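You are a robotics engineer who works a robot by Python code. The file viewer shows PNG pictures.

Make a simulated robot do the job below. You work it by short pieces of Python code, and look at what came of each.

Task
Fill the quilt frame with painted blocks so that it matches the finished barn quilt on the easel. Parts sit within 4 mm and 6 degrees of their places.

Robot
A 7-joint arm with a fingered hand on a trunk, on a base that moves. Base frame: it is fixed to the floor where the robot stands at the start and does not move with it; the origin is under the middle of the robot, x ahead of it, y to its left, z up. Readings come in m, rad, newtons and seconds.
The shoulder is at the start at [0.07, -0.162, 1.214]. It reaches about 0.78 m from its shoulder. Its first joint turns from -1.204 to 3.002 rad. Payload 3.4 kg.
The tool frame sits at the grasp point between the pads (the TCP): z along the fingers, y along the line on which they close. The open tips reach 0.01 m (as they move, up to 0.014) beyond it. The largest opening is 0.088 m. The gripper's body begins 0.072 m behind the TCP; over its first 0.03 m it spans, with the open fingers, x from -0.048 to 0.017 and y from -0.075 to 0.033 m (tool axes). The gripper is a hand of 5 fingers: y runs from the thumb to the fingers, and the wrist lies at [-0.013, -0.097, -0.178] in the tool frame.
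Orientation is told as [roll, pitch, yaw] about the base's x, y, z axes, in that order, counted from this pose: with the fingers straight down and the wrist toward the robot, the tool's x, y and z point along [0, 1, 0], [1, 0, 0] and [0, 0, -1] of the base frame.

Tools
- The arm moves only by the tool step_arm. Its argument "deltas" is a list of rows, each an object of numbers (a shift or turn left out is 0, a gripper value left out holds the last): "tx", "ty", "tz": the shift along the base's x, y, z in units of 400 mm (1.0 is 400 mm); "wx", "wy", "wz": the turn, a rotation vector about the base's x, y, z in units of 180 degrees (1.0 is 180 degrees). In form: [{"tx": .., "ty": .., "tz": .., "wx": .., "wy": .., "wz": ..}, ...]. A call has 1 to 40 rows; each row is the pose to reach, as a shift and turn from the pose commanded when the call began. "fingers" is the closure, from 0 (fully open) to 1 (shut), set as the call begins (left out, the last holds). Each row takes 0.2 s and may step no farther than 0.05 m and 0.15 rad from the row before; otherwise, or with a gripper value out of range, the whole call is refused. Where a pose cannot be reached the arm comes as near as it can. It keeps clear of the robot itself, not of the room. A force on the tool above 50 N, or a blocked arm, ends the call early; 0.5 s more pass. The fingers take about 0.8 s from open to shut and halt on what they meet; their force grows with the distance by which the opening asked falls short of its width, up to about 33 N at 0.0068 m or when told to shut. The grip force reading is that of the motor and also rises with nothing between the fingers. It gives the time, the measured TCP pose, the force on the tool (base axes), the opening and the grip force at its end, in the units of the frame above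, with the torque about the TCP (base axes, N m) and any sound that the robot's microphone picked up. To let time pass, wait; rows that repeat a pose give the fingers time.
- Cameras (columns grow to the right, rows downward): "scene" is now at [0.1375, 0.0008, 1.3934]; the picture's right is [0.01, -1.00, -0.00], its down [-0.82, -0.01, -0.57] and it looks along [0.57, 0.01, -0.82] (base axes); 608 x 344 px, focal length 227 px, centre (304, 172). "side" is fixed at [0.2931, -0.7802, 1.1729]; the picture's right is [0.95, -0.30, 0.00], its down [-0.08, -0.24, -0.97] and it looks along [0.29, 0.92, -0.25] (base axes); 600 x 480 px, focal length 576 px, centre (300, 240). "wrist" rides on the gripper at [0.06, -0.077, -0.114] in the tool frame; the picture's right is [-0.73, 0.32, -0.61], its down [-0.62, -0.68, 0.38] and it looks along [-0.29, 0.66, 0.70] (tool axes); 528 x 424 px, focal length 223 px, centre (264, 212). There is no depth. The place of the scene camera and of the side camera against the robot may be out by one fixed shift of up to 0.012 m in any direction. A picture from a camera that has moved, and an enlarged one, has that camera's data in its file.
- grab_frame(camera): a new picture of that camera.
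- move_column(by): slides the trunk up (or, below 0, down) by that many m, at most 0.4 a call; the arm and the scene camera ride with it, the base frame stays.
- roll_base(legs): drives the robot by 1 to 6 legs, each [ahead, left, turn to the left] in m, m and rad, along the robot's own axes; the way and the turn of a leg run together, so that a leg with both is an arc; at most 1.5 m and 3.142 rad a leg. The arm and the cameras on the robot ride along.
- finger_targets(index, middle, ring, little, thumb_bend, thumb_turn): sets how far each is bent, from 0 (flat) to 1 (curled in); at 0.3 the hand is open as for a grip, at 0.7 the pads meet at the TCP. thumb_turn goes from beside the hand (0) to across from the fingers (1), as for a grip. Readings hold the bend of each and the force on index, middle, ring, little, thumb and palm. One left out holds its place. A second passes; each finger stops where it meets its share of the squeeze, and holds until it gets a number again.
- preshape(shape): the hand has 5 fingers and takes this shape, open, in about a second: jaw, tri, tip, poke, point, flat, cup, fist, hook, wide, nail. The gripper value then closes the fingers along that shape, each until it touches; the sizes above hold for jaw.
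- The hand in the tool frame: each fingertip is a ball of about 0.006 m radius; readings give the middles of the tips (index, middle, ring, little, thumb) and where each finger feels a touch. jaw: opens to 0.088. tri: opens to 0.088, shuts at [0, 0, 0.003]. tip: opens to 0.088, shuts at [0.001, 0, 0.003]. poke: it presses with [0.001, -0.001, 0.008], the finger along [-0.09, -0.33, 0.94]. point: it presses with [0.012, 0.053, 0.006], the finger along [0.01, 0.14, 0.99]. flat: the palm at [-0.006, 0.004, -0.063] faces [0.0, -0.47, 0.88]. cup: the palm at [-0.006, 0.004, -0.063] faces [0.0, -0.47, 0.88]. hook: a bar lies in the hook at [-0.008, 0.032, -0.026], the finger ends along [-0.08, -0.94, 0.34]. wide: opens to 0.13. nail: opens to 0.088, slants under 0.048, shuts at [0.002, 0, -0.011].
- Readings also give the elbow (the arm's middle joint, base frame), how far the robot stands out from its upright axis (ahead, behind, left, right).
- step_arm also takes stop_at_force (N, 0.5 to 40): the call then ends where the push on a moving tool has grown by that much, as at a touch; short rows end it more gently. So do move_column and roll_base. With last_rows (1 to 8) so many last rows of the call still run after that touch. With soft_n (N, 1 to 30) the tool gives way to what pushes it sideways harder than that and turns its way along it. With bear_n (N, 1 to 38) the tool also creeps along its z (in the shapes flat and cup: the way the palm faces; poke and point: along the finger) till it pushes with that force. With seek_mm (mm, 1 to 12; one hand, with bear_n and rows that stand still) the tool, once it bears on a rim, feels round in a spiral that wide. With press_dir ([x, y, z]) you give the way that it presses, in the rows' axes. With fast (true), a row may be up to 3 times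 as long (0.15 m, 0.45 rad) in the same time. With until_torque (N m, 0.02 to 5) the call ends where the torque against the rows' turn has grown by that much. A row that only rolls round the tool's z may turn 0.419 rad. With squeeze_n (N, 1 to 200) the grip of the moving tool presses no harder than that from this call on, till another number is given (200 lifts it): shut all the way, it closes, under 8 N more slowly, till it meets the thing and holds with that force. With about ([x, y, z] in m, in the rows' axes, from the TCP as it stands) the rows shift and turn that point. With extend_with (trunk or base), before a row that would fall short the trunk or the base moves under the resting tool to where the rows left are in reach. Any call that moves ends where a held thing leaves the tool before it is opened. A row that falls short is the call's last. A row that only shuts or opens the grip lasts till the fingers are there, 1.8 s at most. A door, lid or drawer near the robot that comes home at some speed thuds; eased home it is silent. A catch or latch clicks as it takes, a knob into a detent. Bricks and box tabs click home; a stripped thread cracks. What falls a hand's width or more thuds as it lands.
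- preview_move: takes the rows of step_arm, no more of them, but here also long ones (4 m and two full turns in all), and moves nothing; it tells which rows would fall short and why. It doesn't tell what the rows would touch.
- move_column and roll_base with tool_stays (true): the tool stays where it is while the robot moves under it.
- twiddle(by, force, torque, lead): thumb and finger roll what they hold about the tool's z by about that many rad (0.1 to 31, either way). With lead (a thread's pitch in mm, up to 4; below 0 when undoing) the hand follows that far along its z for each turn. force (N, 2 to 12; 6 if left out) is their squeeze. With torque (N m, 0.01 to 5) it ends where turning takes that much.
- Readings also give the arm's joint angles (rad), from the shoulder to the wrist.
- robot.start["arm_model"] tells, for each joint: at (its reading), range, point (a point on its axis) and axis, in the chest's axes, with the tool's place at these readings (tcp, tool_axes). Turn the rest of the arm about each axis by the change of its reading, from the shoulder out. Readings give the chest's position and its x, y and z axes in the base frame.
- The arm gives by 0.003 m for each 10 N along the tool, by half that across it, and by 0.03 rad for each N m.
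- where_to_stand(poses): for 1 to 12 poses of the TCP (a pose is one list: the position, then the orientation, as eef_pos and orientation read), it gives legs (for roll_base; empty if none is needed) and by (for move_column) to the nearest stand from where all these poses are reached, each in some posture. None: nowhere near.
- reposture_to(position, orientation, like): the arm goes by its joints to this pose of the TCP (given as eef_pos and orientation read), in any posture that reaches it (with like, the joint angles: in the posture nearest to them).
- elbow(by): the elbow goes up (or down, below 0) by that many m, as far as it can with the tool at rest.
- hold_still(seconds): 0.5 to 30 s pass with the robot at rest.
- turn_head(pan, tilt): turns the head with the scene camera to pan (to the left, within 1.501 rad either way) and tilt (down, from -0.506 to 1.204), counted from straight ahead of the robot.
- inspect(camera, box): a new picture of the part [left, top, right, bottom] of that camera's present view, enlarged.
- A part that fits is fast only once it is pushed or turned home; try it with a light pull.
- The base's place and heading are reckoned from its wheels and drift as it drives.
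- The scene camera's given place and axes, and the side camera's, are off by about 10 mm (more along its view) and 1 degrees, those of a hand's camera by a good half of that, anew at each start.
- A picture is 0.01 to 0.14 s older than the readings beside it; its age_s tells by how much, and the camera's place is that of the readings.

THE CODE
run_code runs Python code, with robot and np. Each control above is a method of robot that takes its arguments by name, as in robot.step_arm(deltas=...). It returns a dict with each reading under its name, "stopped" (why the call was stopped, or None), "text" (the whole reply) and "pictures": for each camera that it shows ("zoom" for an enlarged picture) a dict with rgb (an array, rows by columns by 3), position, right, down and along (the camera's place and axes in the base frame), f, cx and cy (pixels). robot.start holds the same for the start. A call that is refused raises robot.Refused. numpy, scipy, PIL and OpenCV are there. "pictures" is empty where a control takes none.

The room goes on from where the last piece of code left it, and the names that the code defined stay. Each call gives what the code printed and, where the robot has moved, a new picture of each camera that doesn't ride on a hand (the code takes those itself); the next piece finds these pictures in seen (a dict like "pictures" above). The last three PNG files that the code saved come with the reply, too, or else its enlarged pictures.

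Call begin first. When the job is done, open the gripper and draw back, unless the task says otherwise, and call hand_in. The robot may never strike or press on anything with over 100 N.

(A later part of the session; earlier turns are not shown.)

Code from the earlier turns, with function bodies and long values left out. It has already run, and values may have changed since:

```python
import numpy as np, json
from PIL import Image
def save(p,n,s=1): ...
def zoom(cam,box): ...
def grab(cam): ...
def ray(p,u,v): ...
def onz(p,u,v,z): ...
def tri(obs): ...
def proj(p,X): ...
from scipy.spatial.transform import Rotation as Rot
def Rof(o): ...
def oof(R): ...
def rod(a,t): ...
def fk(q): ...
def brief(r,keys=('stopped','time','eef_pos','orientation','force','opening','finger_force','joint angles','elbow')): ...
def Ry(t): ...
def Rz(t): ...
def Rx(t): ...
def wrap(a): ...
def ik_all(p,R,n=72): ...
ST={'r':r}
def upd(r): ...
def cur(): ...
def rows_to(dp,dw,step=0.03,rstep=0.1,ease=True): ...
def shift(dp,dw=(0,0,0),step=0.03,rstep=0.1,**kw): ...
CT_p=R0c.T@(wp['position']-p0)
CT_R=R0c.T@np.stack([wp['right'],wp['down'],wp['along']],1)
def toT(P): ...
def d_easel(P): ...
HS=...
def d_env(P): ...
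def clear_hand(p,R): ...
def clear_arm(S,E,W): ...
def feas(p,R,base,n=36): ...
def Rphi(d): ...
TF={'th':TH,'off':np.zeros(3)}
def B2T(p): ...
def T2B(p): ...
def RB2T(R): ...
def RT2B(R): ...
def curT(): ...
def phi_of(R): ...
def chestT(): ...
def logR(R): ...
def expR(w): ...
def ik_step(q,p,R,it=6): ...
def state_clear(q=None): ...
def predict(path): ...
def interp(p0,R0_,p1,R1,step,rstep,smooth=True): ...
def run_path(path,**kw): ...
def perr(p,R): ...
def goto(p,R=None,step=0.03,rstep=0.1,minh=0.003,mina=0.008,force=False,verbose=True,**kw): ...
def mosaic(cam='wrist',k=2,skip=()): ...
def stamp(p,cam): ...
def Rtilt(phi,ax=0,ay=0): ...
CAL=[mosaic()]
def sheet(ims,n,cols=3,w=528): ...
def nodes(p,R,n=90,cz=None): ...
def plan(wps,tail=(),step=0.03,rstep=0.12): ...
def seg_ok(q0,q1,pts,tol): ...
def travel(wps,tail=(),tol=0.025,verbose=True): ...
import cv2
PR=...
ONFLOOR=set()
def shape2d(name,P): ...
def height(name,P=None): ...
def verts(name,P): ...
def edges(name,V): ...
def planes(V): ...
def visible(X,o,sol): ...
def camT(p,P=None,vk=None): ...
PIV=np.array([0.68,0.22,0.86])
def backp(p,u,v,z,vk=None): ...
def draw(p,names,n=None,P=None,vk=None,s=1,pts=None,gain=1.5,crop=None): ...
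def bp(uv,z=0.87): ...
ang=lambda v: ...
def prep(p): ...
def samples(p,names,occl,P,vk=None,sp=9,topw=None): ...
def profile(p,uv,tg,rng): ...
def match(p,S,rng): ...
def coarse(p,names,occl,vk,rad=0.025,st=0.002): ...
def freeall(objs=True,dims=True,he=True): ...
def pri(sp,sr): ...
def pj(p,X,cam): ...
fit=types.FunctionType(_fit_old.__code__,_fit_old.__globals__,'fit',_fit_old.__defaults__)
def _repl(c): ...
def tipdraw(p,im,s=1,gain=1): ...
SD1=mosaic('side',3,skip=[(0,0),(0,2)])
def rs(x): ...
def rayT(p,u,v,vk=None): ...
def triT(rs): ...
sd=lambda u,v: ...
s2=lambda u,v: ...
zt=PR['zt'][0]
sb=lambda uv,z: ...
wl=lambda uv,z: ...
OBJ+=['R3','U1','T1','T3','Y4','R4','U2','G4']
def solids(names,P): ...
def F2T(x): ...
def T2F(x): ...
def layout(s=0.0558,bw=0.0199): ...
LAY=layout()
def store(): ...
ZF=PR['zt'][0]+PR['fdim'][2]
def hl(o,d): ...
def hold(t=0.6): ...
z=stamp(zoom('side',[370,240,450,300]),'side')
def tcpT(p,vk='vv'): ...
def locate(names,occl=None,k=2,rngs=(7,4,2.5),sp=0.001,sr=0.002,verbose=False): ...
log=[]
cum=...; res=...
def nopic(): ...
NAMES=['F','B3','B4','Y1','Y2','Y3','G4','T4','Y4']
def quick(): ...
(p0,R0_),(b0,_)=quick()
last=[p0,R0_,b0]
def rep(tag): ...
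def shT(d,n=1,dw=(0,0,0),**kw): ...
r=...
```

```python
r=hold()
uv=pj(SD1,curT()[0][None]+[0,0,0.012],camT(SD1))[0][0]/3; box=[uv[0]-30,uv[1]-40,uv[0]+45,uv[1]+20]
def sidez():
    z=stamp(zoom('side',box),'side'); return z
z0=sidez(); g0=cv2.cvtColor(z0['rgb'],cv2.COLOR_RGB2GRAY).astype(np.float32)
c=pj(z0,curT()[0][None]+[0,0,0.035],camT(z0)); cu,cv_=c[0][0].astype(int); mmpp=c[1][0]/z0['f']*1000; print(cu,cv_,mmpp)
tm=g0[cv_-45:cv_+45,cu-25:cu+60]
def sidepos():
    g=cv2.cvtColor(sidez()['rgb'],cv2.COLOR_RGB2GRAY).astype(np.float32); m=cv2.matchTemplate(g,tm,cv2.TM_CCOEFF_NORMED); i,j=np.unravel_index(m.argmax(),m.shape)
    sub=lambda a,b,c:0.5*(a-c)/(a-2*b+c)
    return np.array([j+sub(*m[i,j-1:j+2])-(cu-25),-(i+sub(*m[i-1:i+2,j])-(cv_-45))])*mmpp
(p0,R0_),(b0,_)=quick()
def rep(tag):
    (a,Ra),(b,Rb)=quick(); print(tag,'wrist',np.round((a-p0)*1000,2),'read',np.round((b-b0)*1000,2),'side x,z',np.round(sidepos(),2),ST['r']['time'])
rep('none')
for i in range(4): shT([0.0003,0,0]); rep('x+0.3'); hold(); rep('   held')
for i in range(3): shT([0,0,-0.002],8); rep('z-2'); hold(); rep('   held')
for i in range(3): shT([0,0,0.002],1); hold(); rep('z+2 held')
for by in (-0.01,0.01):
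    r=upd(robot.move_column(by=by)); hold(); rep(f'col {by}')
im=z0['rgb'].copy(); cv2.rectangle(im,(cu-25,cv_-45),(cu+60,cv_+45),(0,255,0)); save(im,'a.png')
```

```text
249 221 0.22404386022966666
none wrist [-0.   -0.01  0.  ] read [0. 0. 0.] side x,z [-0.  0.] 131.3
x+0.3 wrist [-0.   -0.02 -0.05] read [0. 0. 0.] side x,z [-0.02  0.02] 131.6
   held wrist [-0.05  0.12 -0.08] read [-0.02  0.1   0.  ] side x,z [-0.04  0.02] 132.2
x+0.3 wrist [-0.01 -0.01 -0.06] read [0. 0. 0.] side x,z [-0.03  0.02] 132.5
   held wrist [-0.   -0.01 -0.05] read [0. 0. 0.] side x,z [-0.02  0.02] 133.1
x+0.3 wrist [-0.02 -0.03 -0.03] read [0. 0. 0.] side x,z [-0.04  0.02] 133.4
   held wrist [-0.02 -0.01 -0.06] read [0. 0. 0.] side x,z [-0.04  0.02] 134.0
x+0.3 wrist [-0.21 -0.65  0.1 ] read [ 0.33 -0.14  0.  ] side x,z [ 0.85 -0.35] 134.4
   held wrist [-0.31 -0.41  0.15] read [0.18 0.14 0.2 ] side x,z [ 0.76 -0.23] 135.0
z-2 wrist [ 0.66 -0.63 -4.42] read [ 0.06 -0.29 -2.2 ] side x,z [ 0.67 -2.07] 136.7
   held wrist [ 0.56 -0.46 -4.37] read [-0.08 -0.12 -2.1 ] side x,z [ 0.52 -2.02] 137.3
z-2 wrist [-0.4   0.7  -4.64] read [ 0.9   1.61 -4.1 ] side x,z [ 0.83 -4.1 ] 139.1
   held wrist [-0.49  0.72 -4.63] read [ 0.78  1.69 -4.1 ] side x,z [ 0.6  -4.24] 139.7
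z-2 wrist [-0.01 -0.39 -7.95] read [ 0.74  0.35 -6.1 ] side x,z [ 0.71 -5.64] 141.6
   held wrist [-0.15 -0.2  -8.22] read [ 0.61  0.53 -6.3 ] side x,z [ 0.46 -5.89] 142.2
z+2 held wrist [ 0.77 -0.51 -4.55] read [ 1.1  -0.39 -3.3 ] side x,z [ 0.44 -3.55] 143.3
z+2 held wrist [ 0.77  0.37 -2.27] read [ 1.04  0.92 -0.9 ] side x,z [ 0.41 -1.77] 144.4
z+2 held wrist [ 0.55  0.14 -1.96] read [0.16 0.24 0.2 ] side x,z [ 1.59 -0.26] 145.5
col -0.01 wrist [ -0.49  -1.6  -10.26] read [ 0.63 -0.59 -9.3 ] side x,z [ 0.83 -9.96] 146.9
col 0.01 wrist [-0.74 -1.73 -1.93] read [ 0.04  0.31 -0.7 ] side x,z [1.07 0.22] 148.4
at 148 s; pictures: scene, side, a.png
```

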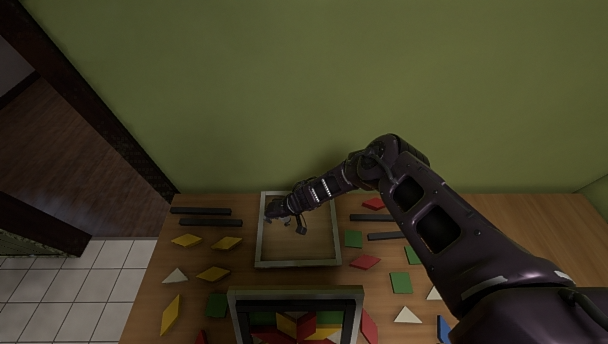

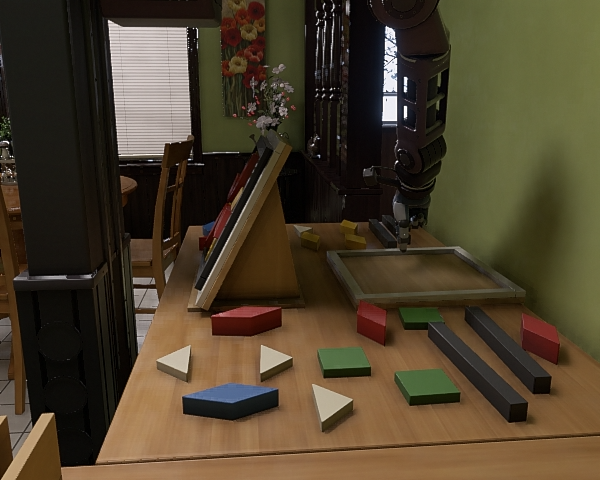

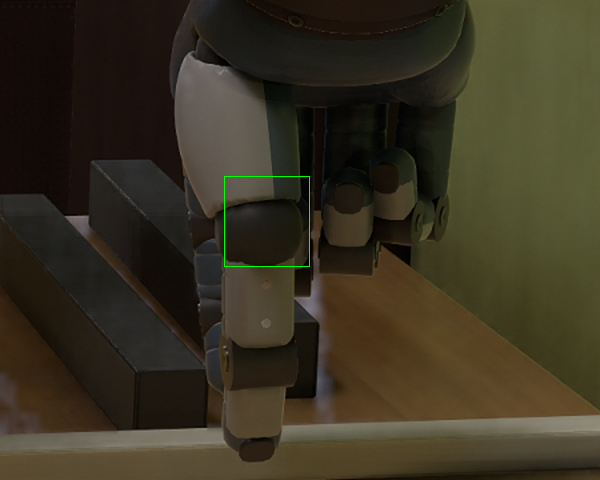

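```python
cs=[(p['tcp'][1].T@(p['position']-p['tcp'][0]),p['tcp'][1].T@np.stack([p['right'],p['down'],p['along']],1)) for p in CAL]
CTS=list(cs)
def addct(p): CTS.append((p['tcp'][1].T@(p['position']-p['tcp'][0]),p['tcp'][1].T@np.stack([p['right'],p['down'],p['along']],1)))
def setct():
    global CT_p,CT_R,CC_p,CC_R
    CT_p=np.mean([c[0] for c in CTS],0); CT_R=Rot.from_matrix([c[1] for c in CTS]).mean().as_matrix()
    CC_p=CT_p+CT_R@PR['wrist'][:3]; CC_R=CT_R@expR(PR['wrist'][3:])
setct(); print(CT_p,np.std([c[0] for c in CTS],0),np.std([logR(c[1]@CT_R.T) for c in CTS],0))
def tcpT(p,vk='vv'):
    o,R=camT(p,None,vk); Rt=R@CC_R.T; return o-Rt@CC_p,Rt
def quick():
    p=stamp(zoom('wrist',[0,0,330,265]),'wrist'); prep(p); addct(p); PR['vv']=np.zeros(6)
    fit([(p,'vv')],NAMES,{'vv':None},occl=OBJ,rngs=(6,3,2),prior={'vv':(0,[0.002]*3+[0.001]*3)},verbose=False); return tcpT(p),curT()
(p0,R0_),(b0,_)=quick(); s0=sidepos()
def rep(tag):
    (a,Ra),(b,Rb)=quick(); print(tag,'wrist',np.round((a-p0)*1000,2),np.round(np.degrees(logR(Ra@R0_.T)),2),'read',np.round((b-b0)*1000,2),'side x,z',np.round(sidepos()-s0,2))
for i in range(3): shT([0,0,-0.003],3); rep('z-3')
for i in range(3): shT([0,0,0.003],1); rep('z+3')
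def nudge(d,dw=(0,0,0),via=(0,0,0.003),**kw):
    Rb=Rz(TF['th']); d=np.array(d,float); dw=Rb@np.array(dw,float)
    rows=[dict(zip(('tx','ty','tz','wx','wy','wz'),map(float,np.r_[Rb@x/0.4,dw/np.pi]))) for x in (d+via,d+via,d,d)]
    r=upd(robot.step_arm(deltas=rows,**kw))
    if r['stopped']: print('STOPPED:',r['stopped'])
    return r
for i in range(4): nudge([0.0004,0,0]); rep('nudge x+0.4')
for i in range(3): nudge([0,0.0004,0],[0,0,np.radians(0.3)]); rep('nudge y+0.4 yaw+0.3')
for by in (-0.01,0.01,-0.01,0.01):
    r=upd(robot.move_column(by=by)); rep(f'col {by}')
setct(); print(CT_p); nopic()
```

```text
[ 0.0595 -0.0773 -0.1119] [0.0009 0.0005 0.0012] [0.0017 0.0013 0.0013]
z-3 wrist [-0.63 -0.4  -2.75] [-0.07 -0.03  0.01] read [-0.23 -0.86 -1.7 ] side x,z [-0.64 -3.13]
z-3 wrist [ 0.02 -0.07 -6.14] [-0.04  0.07 -0.01] read [ 0.53 -1.12 -6.2 ] side x,z [-0.26 -6.3 ]
z-3 wrist [ 0.64  0.   -9.24] [ 0.03 -0.03 -0.08] read [ 2.63  0.63 -8.5 ] side x,z [ 0.38 -9.17]
z+3 wrist [ 0.33  0.26 -6.54] [-0.09  0.06 -0.05] read [ 0.35 -0.23 -4.4 ] side x,z [-0.09 -6.63]
z+3 wrist [ 0.53 -0.38 -2.81] [-0.03 -0.01 -0.05] read [ 2.08 -1.72 -1.3 ] side x,z [ 0.51 -2.85]
z+3 wrist [ 0.2  -0.3   0.66] [-0.02 -0.03 -0.02] read [ 0.94 -1.65  1.9 ] side x,z [0.24 0.41]
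nudge x+0.4 wrist [ 0.87 -0.19  0.04] [-0.08 -0.06 -0.02] read [1.25 0.35 0.1 ] side x,z [ 0.99 -0.14]
nudge x+0.4 wrist [ 1.37 -0.2   0.  ] [-0.07 -0.06 -0.04] read [1.74 0.45 0.  ] side x,z [ 1.46 -0.22]
nudge x+0.4 wrist [ 1.11 -0.33  0.24] [-0.07 -0.07 -0.03] read [1.49 0.2  0.3 ] side x,z [1.31 0.04]
nudge x+0.4 wrist [1.86 0.14 0.38] [-0.08  0.   -0.07] read [1.45 0.39 1.8 ] side x,z [1.91 0.32]
nudge y+0.4 yaw+0.3 wrist [ 1.64  0.23 -0.08] [-0.08 -0.02 -0.07] read [1.33 0.47 1.4 ] side x,z [ 1.66 -0.12]
nudge y+0.4 yaw+0.3 wrist [2.15 1.36 0.02] [0.03 0.03 0.44] read [2.98 0.4  1.1 ] side x,z [2.16 0.3 ]
nudge y+0.4 yaw+0.3 wrist [ 1.65  1.11 -0.74] [0.08 0.06 0.88] read [2.65 0.02 0.6 ] side x,z [ 2.06 -0.33]
col -0.01 wrist [  1.52   1.08 -10.02] [0.06 0.06 0.94] read [  2.04  -0.51 -10.  ] side x,z [  1.42 -10.01]
col 0.01 wrist [ 1.53  1.15 -0.42] [-0.02  0.11  1.  ] read [1.8  1.18 0.3 ] side x,z [ 1.66 -0.52]
col -0.01 wrist [  1.81   1.   -10.53] [0.06 0.08 1.  ] read [  3.23   0.65 -10.4 ] side x,z [  1.59 -10.56]
col 0.01 wrist [ 1.79  0.58 -0.43] [0.02 0.11 0.97] read [ 1.49  0.2  -0.9 ] side x,z [ 2.13 -0.58]
[ 0.0592 -0.0776 -0.1119]
at 163 s; pictures: scene, side, n.png
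```

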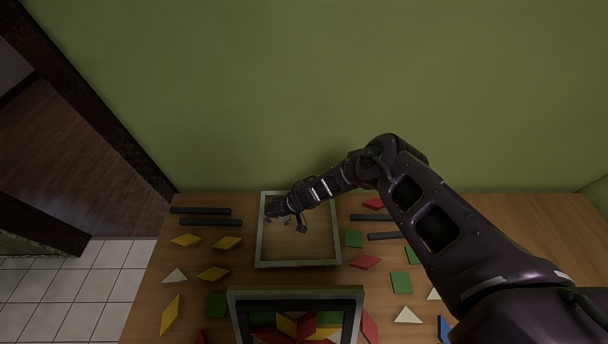

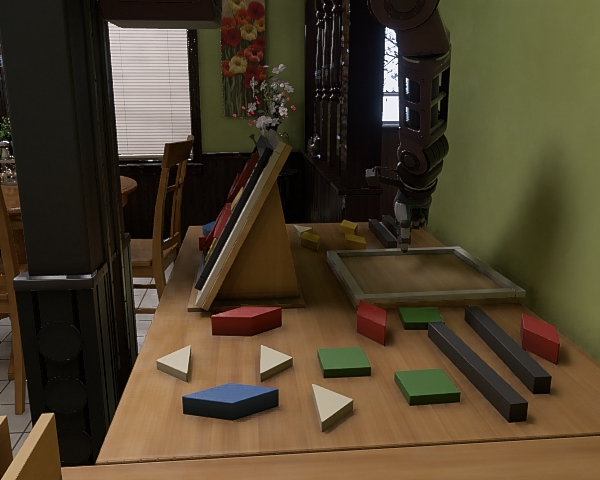

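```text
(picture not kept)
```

```python
CMD=[*curT()]
(a,Ra),_=quick(); CMD[:]=[a,Ra]
def run_path(path,**kw):
    p0,R0_=CMD; Rb=Rz(TF['th'])
    rows=[dict(zip(('tx','ty','tz','wx','wy','wz'),map(float,np.r_[Rb@(p-p0)/0.4,Rb@logR(R@R0_.T)/np.pi]))) for p,R in path]
    r=upd(robot.step_arm(deltas=rows,**kw)); CMD[:]=[np.array(path[-1][0],float),path[-1][1]]
    if r['stopped']: print('STOPPED:',r['stopped']); CMD[:]=curT()
    elif np.linalg.norm(curT()[0]-CMD[0])>0.005: print('OFF TARGET',curT()[0]-CMD[0],r['text'][:200])
    if r.get('sound') or 'sound' in r['text']: print('SOUND',[l for l in r['text'].split('\n') if 'sound' in l])
    return r
def goto(p,R=None,step=0.02,rstep=0.08,minh=0.002,mina=0.008,force=False,verbose=False,**kw):
    p=np.array(p,float); p0,R0_=CMD
    if R is None: R=R0_
    elif np.isscalar(R): R=Rphi(R)
    path=interp(p0,R0_,p,R,step,rstep)
    q,er,h,a=predict(path)
    if not force and (er>0.003 or h<minh or a<mina): raise RuntimeError(f'goto refused: ik err {er:.4f} hand {h:.3f} arm {a:.3f} q {q}')
    while path:
        r=run_path(path[:40],**kw); path=path[40:]
        if r['stopped']: break
    if verbose: print('at',curT()[0],'phi %.1f'%phi_of(curT()[1]),'q',r['joint angles'],'clr',np.round(state_clear(),3),'chz',r['chest position'][2])
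    return r
def rel(d,dw=(0,0,0),**kw): return goto(CMD[0]+d,expR(np.array(dw,float))@CMD[1],**kw)
def nudge(d,dw=(0,0,0),via=(0,0,0.003),viaw=0.018,**kw):
    p=CMD[0]+d; R=expR(np.array(dw,float))@CMD[1]; Rv=Rz(viaw)@R if np.linalg.norm(dw)>0 else R
    return run_path([(p+via,Rv),(p+via,Rv),(p+via,R),(p,R),(p,R)],**kw)
def fingers(f,n=3,**kw): return run_path([tuple(CMD)]*n,fingers=float(f),**kw)
_travel0=travel
def travel(wps,tail=(),**kw):
    assert min(w[0][2] for w in wps)>0.965 and CMD[0][2]>0.96,'keep joint moves high'
    r=_travel0(wps,tail,**kw); P_,R_=wps[-1]; CMD[:]=[np.array(P_,float),Rphi(R_) if np.isscalar(R_) else R_]; return r
def Fpt(x,y,z): return np.r_[F2T([x,y,0])[:2],PR['zt'][0]+PR['fdim'][2]+z]
def Fphi(d): return Rphi(d+np.degrees(PR['F'][2]))
r=goto(CMD[0]*[1,1,0]+[0,0,0.99])
r=fingers(0.95,squeeze_n=4)
r=travel([(Fpt(-0.095,0,0.11),Fphi(90))],tail=[(Fpt(-0.095,0,0.012),Fphi(90)),(Fpt(-0.135,0,0.012),Fphi(90))])
r=goto(Fpt(-0.098,0,0.03),Fphi(90),verbose=True)
p,res=locate(NAMES); a,Ra=tcpT(p); print((a-CMD[0])*1000,res['st'])
r=goto(Fpt(-0.098,0,0.0115),step=0.005,stop_at_force=3,verbose=True)
for i in range(5):
    r=rel([-0.004,0,0],step=0.002,stop_at_force=6); r=hold(); print(curT()[0],r['mean force'],r['finger forces'])
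    if np.linalg.norm(r['mean force'])>4: break
z=stamp(zoom('side',[290,200,450,330]),'side'); draw(z,['F'],'a.png',s=1.4)
```

```text
1 legs; at [0.616  0.2023 0.9805] phi 91.6 err [0.6 0.3 0. ] q [1.134, 0.546, -1.984, 1.792, 1.178, -0.443, -0.267] clr [0.037 0.102] chz 1.4241
at [0.613  0.2028 0.9015] phi 91.7 q [1.007, 0.429, -2.068, 1.503, 1.354, -0.269, -0.517] clr [0.028 0.077] chz 1.4241
[-0.0913 -0.5573  1.1283] {'F': [133, 173], 'B3': [11, 11], 'B4': [15, 16], 'Y1': [22, 24], 'Y2': [24, 26], 'Y3': [34, 36], 'G4': [41, 52], 'T4': [19, 21], 'Y4': [25, 43]}
at [0.6134 0.2022 0.8831] phi 91.6 q [0.972, 0.4, -2.079, 1.419, 1.485, -0.237, -0.661] clr [0.027 0.073] chz 1.4241
[0.6082 0.202  0.8815] [0.3, 0.0, 0.43] [0.0, 0.1, 0.0, 0.1, 0.1, 0.1]
[0.6051 0.2029 0.8822] [-0.21, 0.06, 0.32] [0.0, 0.1, 0.0, 0.1, 0.0, 0.0]
[0.6011 0.2011 0.882 ] [1.57, -0.02, 0.34] [1.1, 0.0, 0.0, 0.0, 0.5, 0.0]
[0.6004 0.2022 0.8821] [4.6, -0.74, -0.14] [4.8, 0.0, 0.0, 0.1, 0.0, 0.0]
at 177 s; pictures: scene, side, a.png
```

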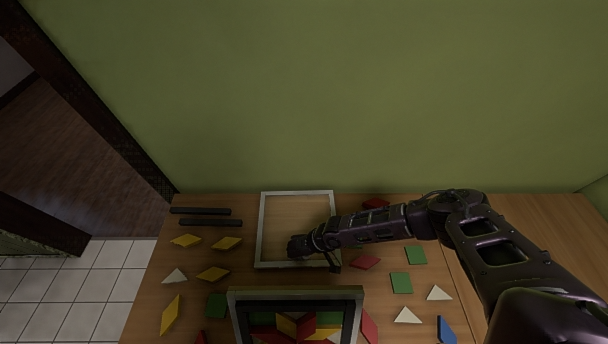

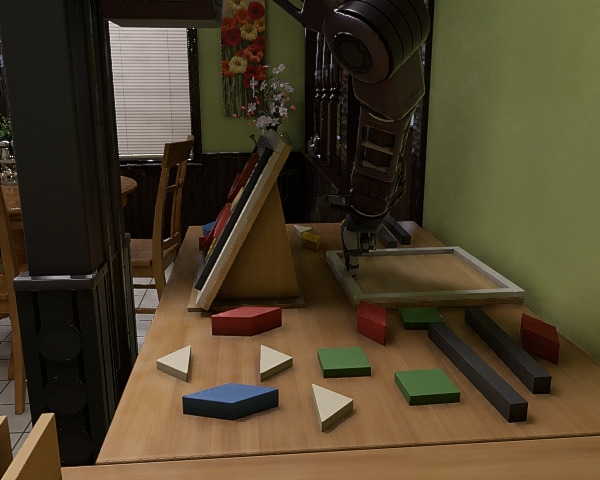

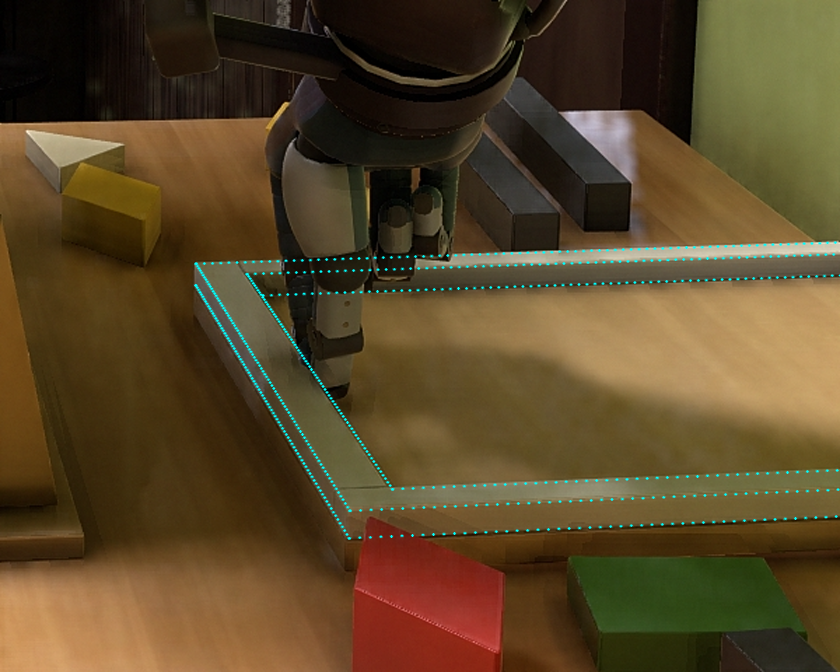

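```python
for i in range(5):
    r=rel([-0.0022,0,0],step=0.0011,stop_at_force=5); r=hold(); print(curT()[0],r['mean force'],r['finger forces'])
    if np.linalg.norm(r['mean force'])>8: break
z=stamp(zoom('side',[290,200,450,330]),'side'); draw(z,['F'],'a.png',s=1.0)
r=rel([0.012,0,0],step=0.003); r=rel([0,0,0.06])
```

```text
[0.5973 0.2024 0.8818] [4.09, -1.37, 0.76] [3.6, 0.0, 0.0, 0.0, 1.0, 0.1]
[0.595 0.201 0.882] [4.4, -0.85, 0.48] [3.8, 0.0, 0.0, 0.0, 0.9, 0.0]
[0.5921 0.2008 0.8821] [4.29, -0.95, 0.53] [3.4, 0.0, 0.1, 0.0, 0.7, 0.0]
[0.591  0.2016 0.8823] [4.39, -0.26, 0.65] [3.3, 0.0, 0.0, 0.0, 0.9, 0.1]
Traceback (most recent call last):
  File "code40", line 3, in <module>
    r=rel([-0.0022,0,0],step=0.0011,stop_at_force=5); r=hold(); print(curT()[0],r['mean force'],r['finger forces'])
  File "code39", line 24, in rel
    def rel(d,dw=(0,0,0),**kw): return goto(CMD[0]+d,expR(np.array(dw,float))@CMD[1],**kw)
                                       ~~~~^^^^^^^^^^^^^^^^^^^^^^^^^^^^^^^^^^^^^^^^^^^^^^^
  File "code39", line 18, in goto
    if not force and (er>0.003 or h<minh or a<mina): raise RuntimeError(f'goto refused: ik err {er:.4f} hand {h:.3f} arm {a:.3f} q {q}')
                                                     ^^^^^^^^^^^^^^^^^^^^^^^^^^^^^^^^^^^^^^^^^^^^^^^^^^^^^^^^^^^^^^^^^^^^^^^^^^^^^^^^^^^
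RuntimeError: goto refused: ik err 0.0001 hand 0.001 arm 0.050 q [ 0.8981  0.4532 -2.0023  1.5191  1.1407 -0.2957 -0.4001]
at 183 s; pictures: scene, side
```

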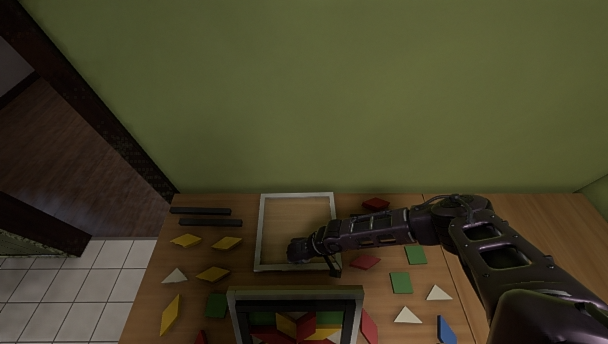

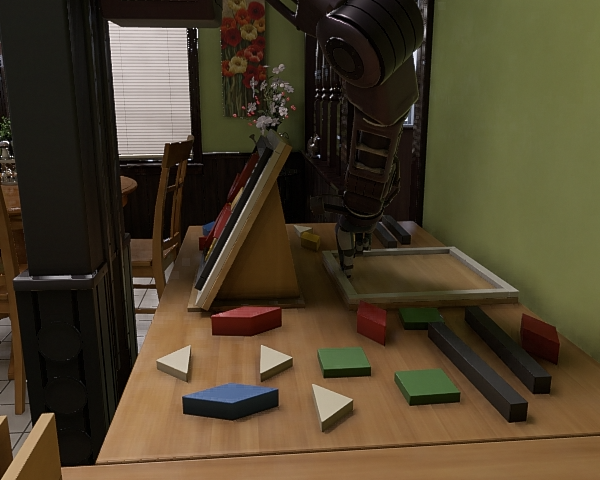

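```python
r=rel([0.012,0,0],step=0.003,force=True); r=rel([0.02,0,0.05]); r=rel([0.04,0,0.06])
PR['F'][0]-=0.009
r=travel([([0.69,0.2,1.06],Rtilt(80,18,0))]); va=mosaic(); addct(va)
r=travel([([0.69,0.1,1.06],Rtilt(45,18,12))]); vb=mosaic(); addct(vb)
r=travel([([0.66,-0.05,1.02],Rtilt(20,10,10))]); vc=mosaic(); addct(vc)
r=travel([([0.56,-0.12,1.0],Rtilt(10,15,0))]); vd=mosaic(); addct(vd)
sdp=mosaic('side',2,skip=[]); 
NV=[(va,'va'),(vb,'vb'),(vc,'vc'),(vd,'vd')]
for p,vk in NV: PR[vk]=np.zeros(6)
res=fit(NV+[(sdp,None)],OBJ,{k:None for k in ['F','R3','U1','T1','T3','Y4','R4','U2','G4']},rngs=(10,7,4))
f={k:None for k in OBJ}; f.update({vk:None for p,vk in NV})
res=fit(NV+[(sdp,None)],OBJ,f,rngs=(4,3,2.5),prior={**{vk:(0,[0.0005]*3+[0.001]*3) for p,vk in NV},**{k:(PR[k].copy(),[0.001,0.001,0.02]) for k in OBJ}})
for k in OBJ: print(k,PR[k][:2],np.degrees(PR[k][2]).round(1),res['st'].get(k))
sheet([draw(p,OBJ,vk=vk,crop=(0,0,760,848)) for p,vk in NV],'a.png',4,420); store()
```

```text
STOPPED: stopped in row 5: the held thing left the tool; the commanded pose is now the measured one
1 legs; at [0.6897 0.1989 1.0607] phi 80.2 err [ 0.3  1.1 -0.7] q [1.356, 0.415, -1.859, 1.731, 1.309, -0.909, -0.017] clr [0.118 0.119] chz 1.4226
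1 legs; at [0.6898 0.099  1.0596] phi 44.9 err [0.2 1.  0.4] q [1.372, 0.752, -1.915, 1.819, 1.344, -0.77, 0.433] clr [0.109 0.12 ] chz 1.4256
1 legs; at [ 0.6598 -0.0506  1.02  ] phi 20.0 err [0.2 0.6 0. ] q [1.098, 1.218, -1.815, 1.916, 0.93, -0.518, 0.716] clr [0.126 0.192] chz 1.4249
1 legs; at [ 0.5586 -0.1206  1.    ] phi 10.1 err [1.4 0.6 0. ] q [0.862, 1.452, -1.792, 2.115, 0.449, -0.632, 1.077] clr [0.114 0.182] chz 1.4263
fit: n 4469 good 4434 inl 3585 rms 0.55
fit: n 4480 good 4432 inl 4183 rms 0.34
F [0.7013 0.2066] 1.5 [1528, 1596]
B1 [ 0.7394 -0.0786] 89.2 [289, 290]
B2 [ 0.6794 -0.1285] 94.6 [307, 312]
B3 [0.7646 0.5469] 88.3 [123, 141]
B4 [0.7218 0.5009] 88.9 [151, 158]
Y1 [0.6592 0.5627] 94.1 [62, 73]
Y2 [0.6498 0.4316] 106.0 [94, 102]
Y3 [0.5576 0.4533] 98.6 [103, 112]
R1 [ 0.7912 -0.0706] 88.7 [148, 162]
R2 [ 0.5913 -0.0004] 97.8 [251, 286]
G1 [0.6671 0.0234] -6.2 [261, 289]
G2 [ 0.6161 -0.1656] 2.5 [132, 136]
G3 [ 0.5361 -0.0998] 0.4 [186, 189]
T4 [0.5511 0.5642] 6.7 [58, 59]
T2 [ 0.5052 -0.196 ] 0.7 [99, 103]
R3 [0.4231 0.0172] 12.0 [58, 71]
U1 [ 0.4057 -0.1842] 3.2 [98, 110]
T1 [ 0.4521 -0.0927] -2.2 [79, 126]
T3 [ 0.3423 -0.0856] -177.9 [38, 40]
Y4 [0.4548 0.5424] -7.5 [13, 14]
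R4 [0.3767 0.4458] 9.2 [8, 9]
U2 [0.3451 0.5748] 86.9 [9, 10]
G4 [0.4785 0.426 ] -3.8 [88, 92]
at 192 s; pictures: scene, side, a.png
```

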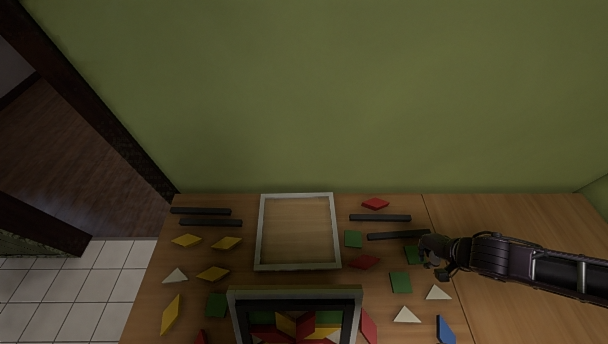

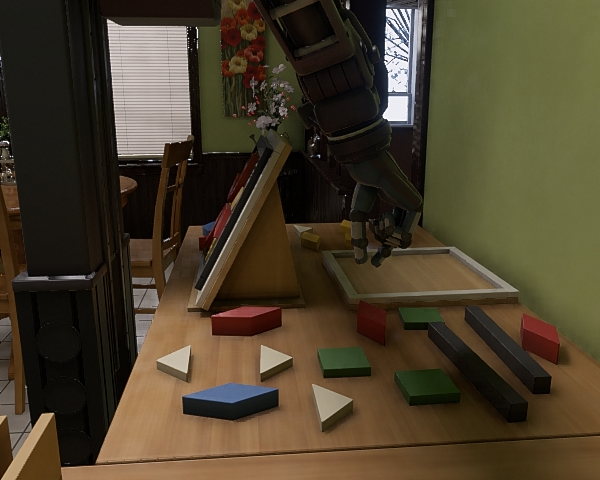

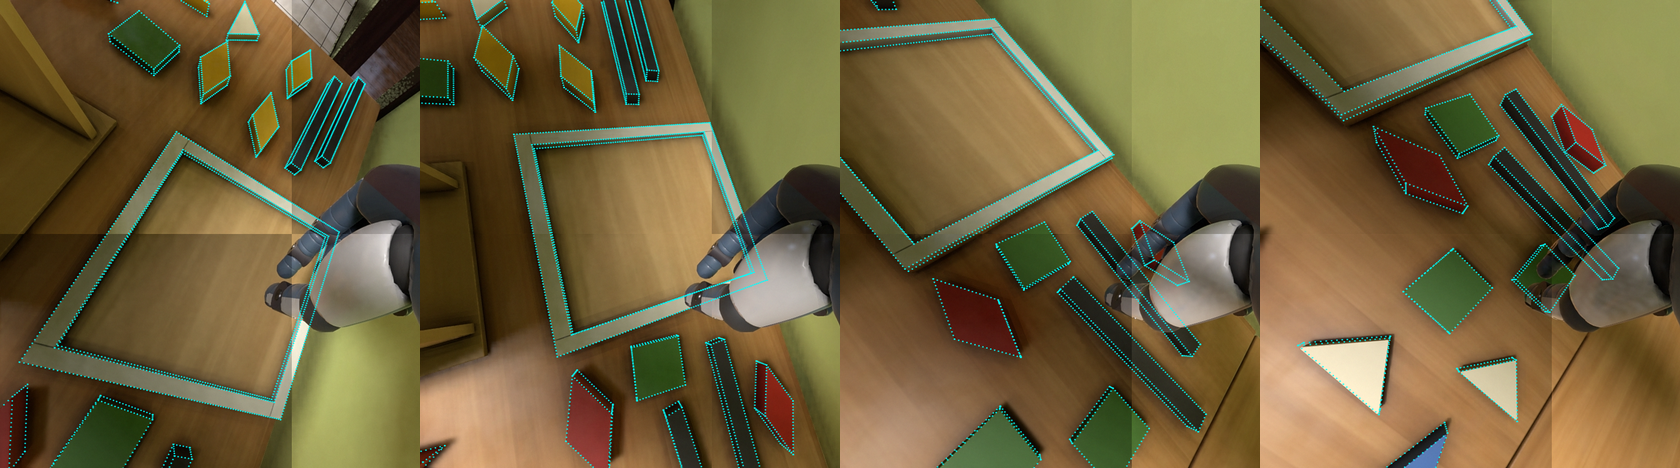

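```python
setct(); HS[-1,:3]=CT_p-0.018*CT_R[:,2]
def best_cost(p,R,cz):
    if clear_hand(p,R)<0.003: return 'H'
    Q,c=nodes(p,R,72,cz); return '-' if len(Q)==0 else round(float(c.min()),1)
print(chestT()[0])
CZ=(1.42,1.37,1.32,1.27)
for k,ph in [('B0',[0]),('B1',[90,-90]),('B2',[0,180]),('B3',[90]),('G0',[0,90]),('G1',[0,90]),('G2',[0,90]),('G3',[0,90]),('T0',[0,180]),('T1',[90,-90]),('T2',[0,180]),('T3',[90,-90])]+[(c+str(i),None) for c in 'YR' for i in range(4)]:
    if ph is None:
        a=np.degrees(LAY[k][2]); ph=sorted({round((a+s*67.5+45)%180-45) for s in(1,-1)})
    print(k,{f:[best_cost(Fpt(*LAY[k][:2],0.018),Fphi(f),cz) for cz in CZ] for f in ph})
for k in ['B1','B2','G1','G2','G3','T1','T2','T3','R1','R2','R3','B3','B4','Y2','Y3','G4','R4']:
    a=np.degrees(PR[k][2]); ph={'B':[a-90],'G':[a-90,a,a+90],'T':[a,a+180]}.get(k[0],sorted({(a+s*67.5+90)%180-90 for s in(1,-1)}))
    print('pick',k,{round(f):[best_cost(np.r_[PR[k][:2],zt+0.015],Rphi(f),cz) for cz in CZ] for f in ph})
```

```text
[0.2691 0.1853 1.4263]
B0 {0: [0.1, 0.0, 0.0, 0.0]}
B1 {90: [0.2, 0.0, 0.0, 0.0], -90: ['-', '-', '-', '-']}
B2 {0: ['H', 'H', 'H', 'H'], 180: [0.5, 0.2, 0.1, 0.1]}
B3 {90: [0.0, 0.0, 0.0, 0.0]}
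G0 {0: [0.5, 0.2, 0.2, 0.3], 90: ['-', 1.0, 0.8, 0.8]}
G1 {0: ['H', 'H', 'H', 'H'], 90: [0.0, 0.0, 0.0, 0.0]}
G2 {0: ['H', 'H', 'H', 'H'], 90: [0.0, 0.0, 0.0, 0.0]}
G3 {0: [0.0, 0.0, 0.0, 0.0], 90: [1.0, 1.0, 1.0, 1.0]}
T0 {0: [0.0, 0.0, 0.0, 0.0], 180: ['H', 'H', 'H', 'H']}
T1 {90: [0.1, 0.0, 0.0, 0.0], -90: ['-', '-', '-', '-']}
T2 {0: ['H', 'H', 'H', 'H'], 180: [1.3, 0.6, 0.4, 0.3]}
T3 {90: [0.0, 0.0, 0.0, 0.0], -90: [2.2, 2.4, 2.5, 2.6]}
Y0 {-45: [2.6, 2.4, 2.5, '-'], 90: [0.3, 0.2, 0.2, 0.2]}
Y1 {0: [0.7, 1.1, 1.5, 1.6], 45: [0.0, 0.0, 0.0, 0.0]}
Y2 {-45: [3.6, 4.6, '-', '-'], 90: [0.0, 0.0, 0.0, 0.0]}
Y3 {0: [0.0, 0.0, 0.1, 0.2], 45: [0.0, 0.0, 0.0, 0.0]}
R0 {45: [0.0, 0.0, 0.0, 0.0], 90: [0.2, 0.2, 0.2, 0.2]}
R1 {-45: ['-', '-', '-', '-'], 0: [0.1, 0.2, 0.3, 0.4]}
R2 {45: [0.2, 0.2, 0.2, 0.2], 90: [0.0, 0.0, 0.0, 0.0]}
R3 {-45: [1.7, 2.4, 2.6, 2.6], 0: [0.4, 0.7, 1.0, 1.3]}
pick B1 {-1: [0.0, 0.0, 0.0, 0.0]}
pick B2 {5: [0.0, 0.0, 0.0, 0.0]}
pick G1 {-96: [1.1, 1.6, 2.0, 2.3], -6: [0.6, 0.6, 0.7, 1.0], 84: [0.0, 0.0, 0.0, 0.0]}
pick G2 {-87: [0.2, 0.8, 1.7, '-'], 3: [0.0, 0.0, 0.0, 0.0], 93: [0.0, 0.0, 0.0, 0.0]}
pick G3 {-90: [2.9, 4.4, '-', '-'], 0: [0.0, 0.0, 0.0, 0.5], 90: [0.0, 0.0, 0.0, 0.0]}
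pick T1 {-2: [0.0, 0.0, 0.2, 1.4], 178: [0.0, 0.0, 0.1, 0.5]}
pick T2 {1: [0.0, 0.0, 0.7, 0.0], 181: [0.0, 0.0, 0.5, 1.6]}
pick T3 {-178: [0.0, 0.0, 0.2, 1.5], 2: [0.0, 0.0, 0.1, 1.2]}
pick R1 {-24: [0.0, 0.0, 0.0, 0.0], 21: [0.0, 0.0, 0.0, 0.0]}
pick R2 {-15: ['H', 'H', 'H', 'H'], 30: [0.0, 0.0, 0.0, 0.2]}
pick R3 {-55: ['H', 'H', 'H', 'H'], 80: ['H', 'H', 'H', 'H']}
pick B3 {-2: ['-', '-', '-', '-']}
pick B4 {-1: ['-', '-', '-', '-']}
pick Y2 {-7: ['-', '-', '-', '-'], 38: ['-', '-', '-', '-']}
pick Y3 {-14: ['-', '-', '-', '-'], 31: ['-', '-', '-', '-']}
pick G4 {-94: ['-', '-', '-', '-'], -4: ['-', '-', '-', '-'], 86: ['H', 'H', 'H', 'H']}
pick R4 {-58: ['-', '-', '-', '-'], 77: ['H', 'H', 'H', 'H']}
at 192 s; pictures: none, as the robot has not moved
```

```python
PLACED={}   # block name -> slot
HELD={}     # name -> (position, rotation) of the block's middle in the tool frame
def pose_of(nm):
    x=PR[nm]; h=height(nm)
    if len(x)==3: return np.array([x[0],x[1],PR['zt'][0]+(PR['fdim'][2] if nm in ONFLOOR else 0)+h/2]),Rz(x[2])
    return np.array([x[0],x[1],x[3]+h/2]),Rx(x[4])@Ry(x[5])@Rz(x[2])
def set_pose(nm,c,R):
    a=Rot.from_matrix(R).as_euler('XYZ'); PR[nm]=np.array([c[0],c[1],a[2],c[2]-height(nm)/2,a[0],a[1]])
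def wpic(k=2):
    p=mosaic('wrist',k,skip=[(1,1)] if k==2 and False else []); addct(p); prep(p); return p
def spic(c,half=0.075):
    uv,z=pj(SD1,np.array(c,float)[None],camT(SD1)); uv=uv[0]/3; hw=max(50,575.7*half/z[0]); hh=hw*0.8
    u=np.clip(uv[0],hw,600-hw); v=np.clip(uv[1],hh,480-hh)
    p=stamp(zoom('side',[u-hw,v-hh,u+hw,v+hh]),'side'); prep(p); maskhand(p); return p
def maskhand(p):
    a,Ra=CMD[0]+OFF[0],CMD[1]; cam=camT(p); t=np.array(ST['r']['fingertips'])
    S=[list(s) for s in HS]
    for i,b in ((0,[0.005,0.035,-0.035]),(1,[-0.008,0.035,-0.035]),(4,[0,-0.038,-0.035])):
        for f in np.linspace(0,1,6): S.append([*(t[i]*(1-f)+np.array(b)*f),0.008+0.004*f])
    S=np.array(S); uv,z=pj(p,a+S[:,:3]@Ra.T,cam)
    for q,zz,s in zip(uv,z,S): cv2.circle(p['mask'],(int(q[0]),int(q[1])),int(s[3]*p['f']/zz),1,-1)
    c,Rc=chestT(); P=fk(np.array(ST['r']['joint angles']))[2]@Rc.T+c
    for A_,B_ in ((P[1],P[3]),(P[3],P[5])):
        X=np.linspace(A_,B_,12); uv,z=pj(p,X,cam)
        for q,zz in zip(uv,z):
            if zz>0.06 and np.abs(q).max()<2e4: cv2.circle(p['mask'],(int(q[0]),int(q[1])),int(0.055*p['f']/zz),1,-1)
OFF=[np.zeros(3),np.eye(3)]; ACT=[None,None]; LAST={}
def look(static=None,free=(),side=False,rngs=(7,4,2.5),sp=0.0015,sr=0.0015,hs=(0.001,0.001,0.03,0.0006,0.03,0.03),show=True,fs=(0.002,0.002,0.04)):
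    p=wpic(); PR['vv']=np.zeros(6)
    static=[k for k in (static or OBJ) if k not in HELD and k not in free]
    for nm,(c,R) in HELD.items():
        a,Ra=tcpT(p); set_pose(nm,a+Ra@c,Ra@R)
    pr={'vv':(0,[sp]*3+[sr]*3),**{k:(PR[k].copy(),fs) for k in free}}
    res=fit([(p,'vv')],static+list(free),{'vv':None,**{k:None for k in free}},occl=OBJ,rngs=rngs,prior=pr,verbose=False)
    a,Ra=tcpT(p); ACT[:]=[a,Ra]; OFF[:]=[a-CMD[0],Ra@CMD[1].T]; LAST.update(p=p,res=res,s=None)
    tot=np.sum([v for v in res['st'].values()],0)
    msg=f"look: off {np.round(OFF[0]*1000,1)} rot {np.round(np.degrees(logR(OFF[1])),2)} sd {np.round(res['sd']['vv'][:3]*1000,2)} inl {tot} F {res['st'].get('F')}"
    for k in free: msg+=f" | {k} d {np.round((PR[k]-pr[k][0])*[1000,1000,57.3],2)} {res['st'].get(k)}"
    for nm,(c,R) in list(HELD.items()):
        set_pose(nm,a+Ra@c,Ra@R); V=[(p,'vv')]
        if side:
            s=spic(pose_of(nm)[0],0.1); PR['vsd']=np.zeros(6); LAST['s']=s
            fit([(s,'vsd')],static,{'vsd':[0,2]},occl=OBJ,rngs=(4,2.5),prior={'vsd':(0,0.0004)},verbose=False); V.append((s,'vsd'))
        r2=fit(V,[nm],{nm:None},occl=OBJ,rngs=rngs,prior={nm:(PR[nm].copy(),hs)},verbose=False); LAST['r2']=r2
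        c2,R2=pose_of(nm); HELD[nm]=(Ra.T@(c2-a),Ra.T@R2)
        msg+=f" | held {nm} slip {np.round((HELD[nm][0]-c)*1000,2)} {np.round(np.degrees(logR(HELD[nm][1]@R.T)),2)} tilt {np.round(np.degrees(PR[nm][4:]),2)} {r2['st'].get(nm)}"
    if show: print(msg)
    return p
def show(n='a.png',crop=(150,150,750,800),s=1):
    im=draw(LAST['p'],OBJ,vk='vv',crop=crop,s=s)
    if LAST.get('s') is not None:
        b=draw(LAST['s'],OBJ,vk='vsd'); b=cv2.resize(b,(int(b.shape[1]*im.shape[0]/b.shape[0]),im.shape[0])); im=np.hstack([im,b])
    save(im,n)
def cmd_for(p,R): return p-OFF[0],OFF[1].T@R
def f_of(w): return float(np.clip(1-(w-0.001)/0.088,0,1))
def column(z):
    dz=z-ST['r']['chest position'][2]; r=upd(robot.move_column(by=float(dz))); CMD[0]=CMD[0]+[0,0,dz]; return r
def shape(s):
    if ST['r']['shape']!=s: upd(robot.preshape(shape=s))
r=travel([([0.66,-0.12,1.06],5)]); column(1.38)
shape('tri'); r=fingers(f_of(0.032)); print(r['opening'],r['fingertips'])
c,_=pose_of('B2'); ph=np.degrees(PR['B2'][2])-90
r=travel([(np.r_[c[:2],0.97],ph)],tail=[(np.r_[c[:2],0.875],ph)])
r=goto(np.r_[c[:2],zt+0.045],ph,verbose=True)
look(free=['B2']); show()
```

```text
1 legs; at [ 0.6608 -0.1212  1.0603] phi 4.8 err [-0.8  1.2 -0.3] q [1.187, 1.426, -1.904, 2.093, 0.368, -0.627, 1.255] clr [0.146 0.212] chz 1.4259
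0.0319 [[0.0069, 0.021, 0.0027], [-0.0069, 0.0208, 0.0032], [-0.0207, -0.0056, -0.0459], [-0.0297, -0.0069, -0.0519], [0.0, -0.0221, 0.0019]]
1 legs; at [ 0.6795 -0.1291  0.9696] phi 4.8 err [-0.1  0.6  0.4] q [1.204, 1.307, -2.019, 1.911, 0.241, -0.524, 1.41] clr [0.135 0.191] chz 1.3755
at [ 0.6788 -0.1291  0.9043] phi 4.8 q [0.946, 1.175, -1.899, 1.702, -0.014, -0.456, 1.635] clr [0.136 0.185] chz 1.3755
look: off [-0.   0.2  1. ] rot [0.06 0.13 0.16] sd [0.15 0.05 0.2 ] inl [526 546] F [29, 29] | B2 d [-0.02 -0.   -0.09] [139, 141]
at 201 s; pictures: scene, side, a.png
```

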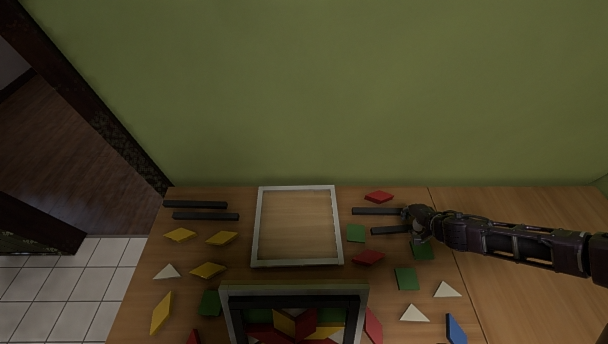

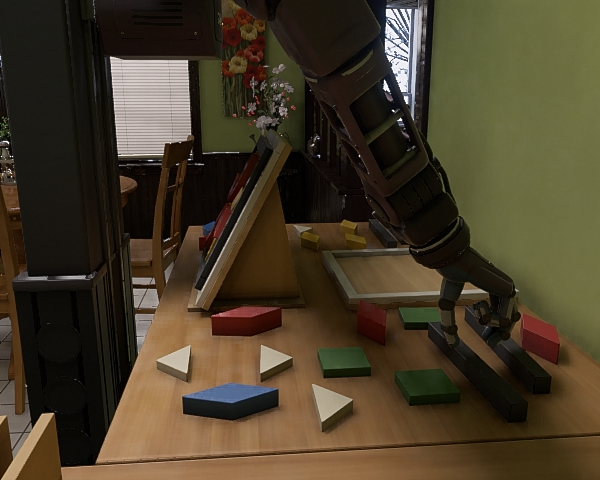

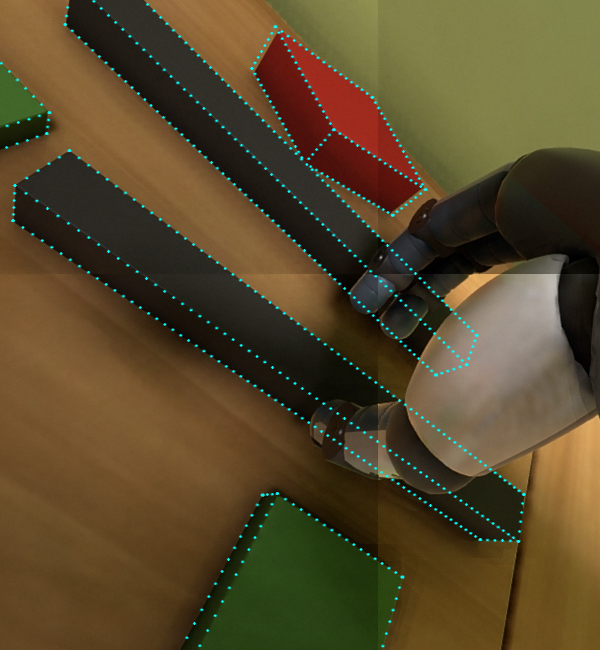

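```python
def grip(nm,sq=8):
    r=fingers(1.0,n=5,squeeze_n=sq); r=hold(0.5)
    print('grip: opening',r['opening'],'force',r['finger_force'],r['finger forces'],'tips',np.array(r['fingertips'])[[0,1,4]].tolist(),'F',r.get('mean force'))
    look(free=[nm]); c,R=pose_of(nm); a,Ra=ACT; HELD[nm]=(Ra.T@(c-a),Ra.T@R); ONFLOOR.discard(nm); set_pose(nm,c,R)
    print('in hand',np.round(HELD[nm][0]*1000,1),'yaw %.2f'%(np.degrees(PR[nm][2])-phi_of(Ra)))
c,_=pose_of('B2'); ph=np.degrees(PR['B2'][2])-90
r=goto(*cmd_for(np.r_[c[:2],zt+0.018],Rphi(ph)),step=0.005,stop_at_force=3)
grip('B2')
r=rel([0,0,0.012],step=0.004); r=hold(); print(r['mean force'],r['opening'],r['finger forces'])
look(side=True); show()
```

```text
grip: opening 0.016 force 8.5 [3.1, 3.4, 0.0, 0.0, 6.5, 0.0] tips [[0.0063, 0.0134, 0.0032], [-0.0087, 0.0119, 0.0023], [-0.0001, -0.0148, 0.0026]] F [-0.07, 0.06, 0.0]
look: off [0.4 0.3 0.7] rot [ 0.13  0.31 -0.05] sd [0.2  0.05 0.25] inl [479 535] F None | B2 d [-0.37 -0.28 -1.12] [111, 136]
in hand [-0.3 -0.8  7.8] yaw 89.09
[0.24, -0.68, -0.18] 0.016 [3.1, 3.2, 0.0, 0.0, 6.4, 0.0]
look: off [0.1 0.4 0.3] rot [ 0.12  0.31 -0.04] sd [0.21 0.05 0.28] inl [358 390] F None | held B2 slip [-0.38 -0.32 -0.28] [ 2.12 -0.15 -0.6 ] tilt [-0.33  2.1 ] [215, 242]
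at 207 s; pictures: scene, side, a.png
```

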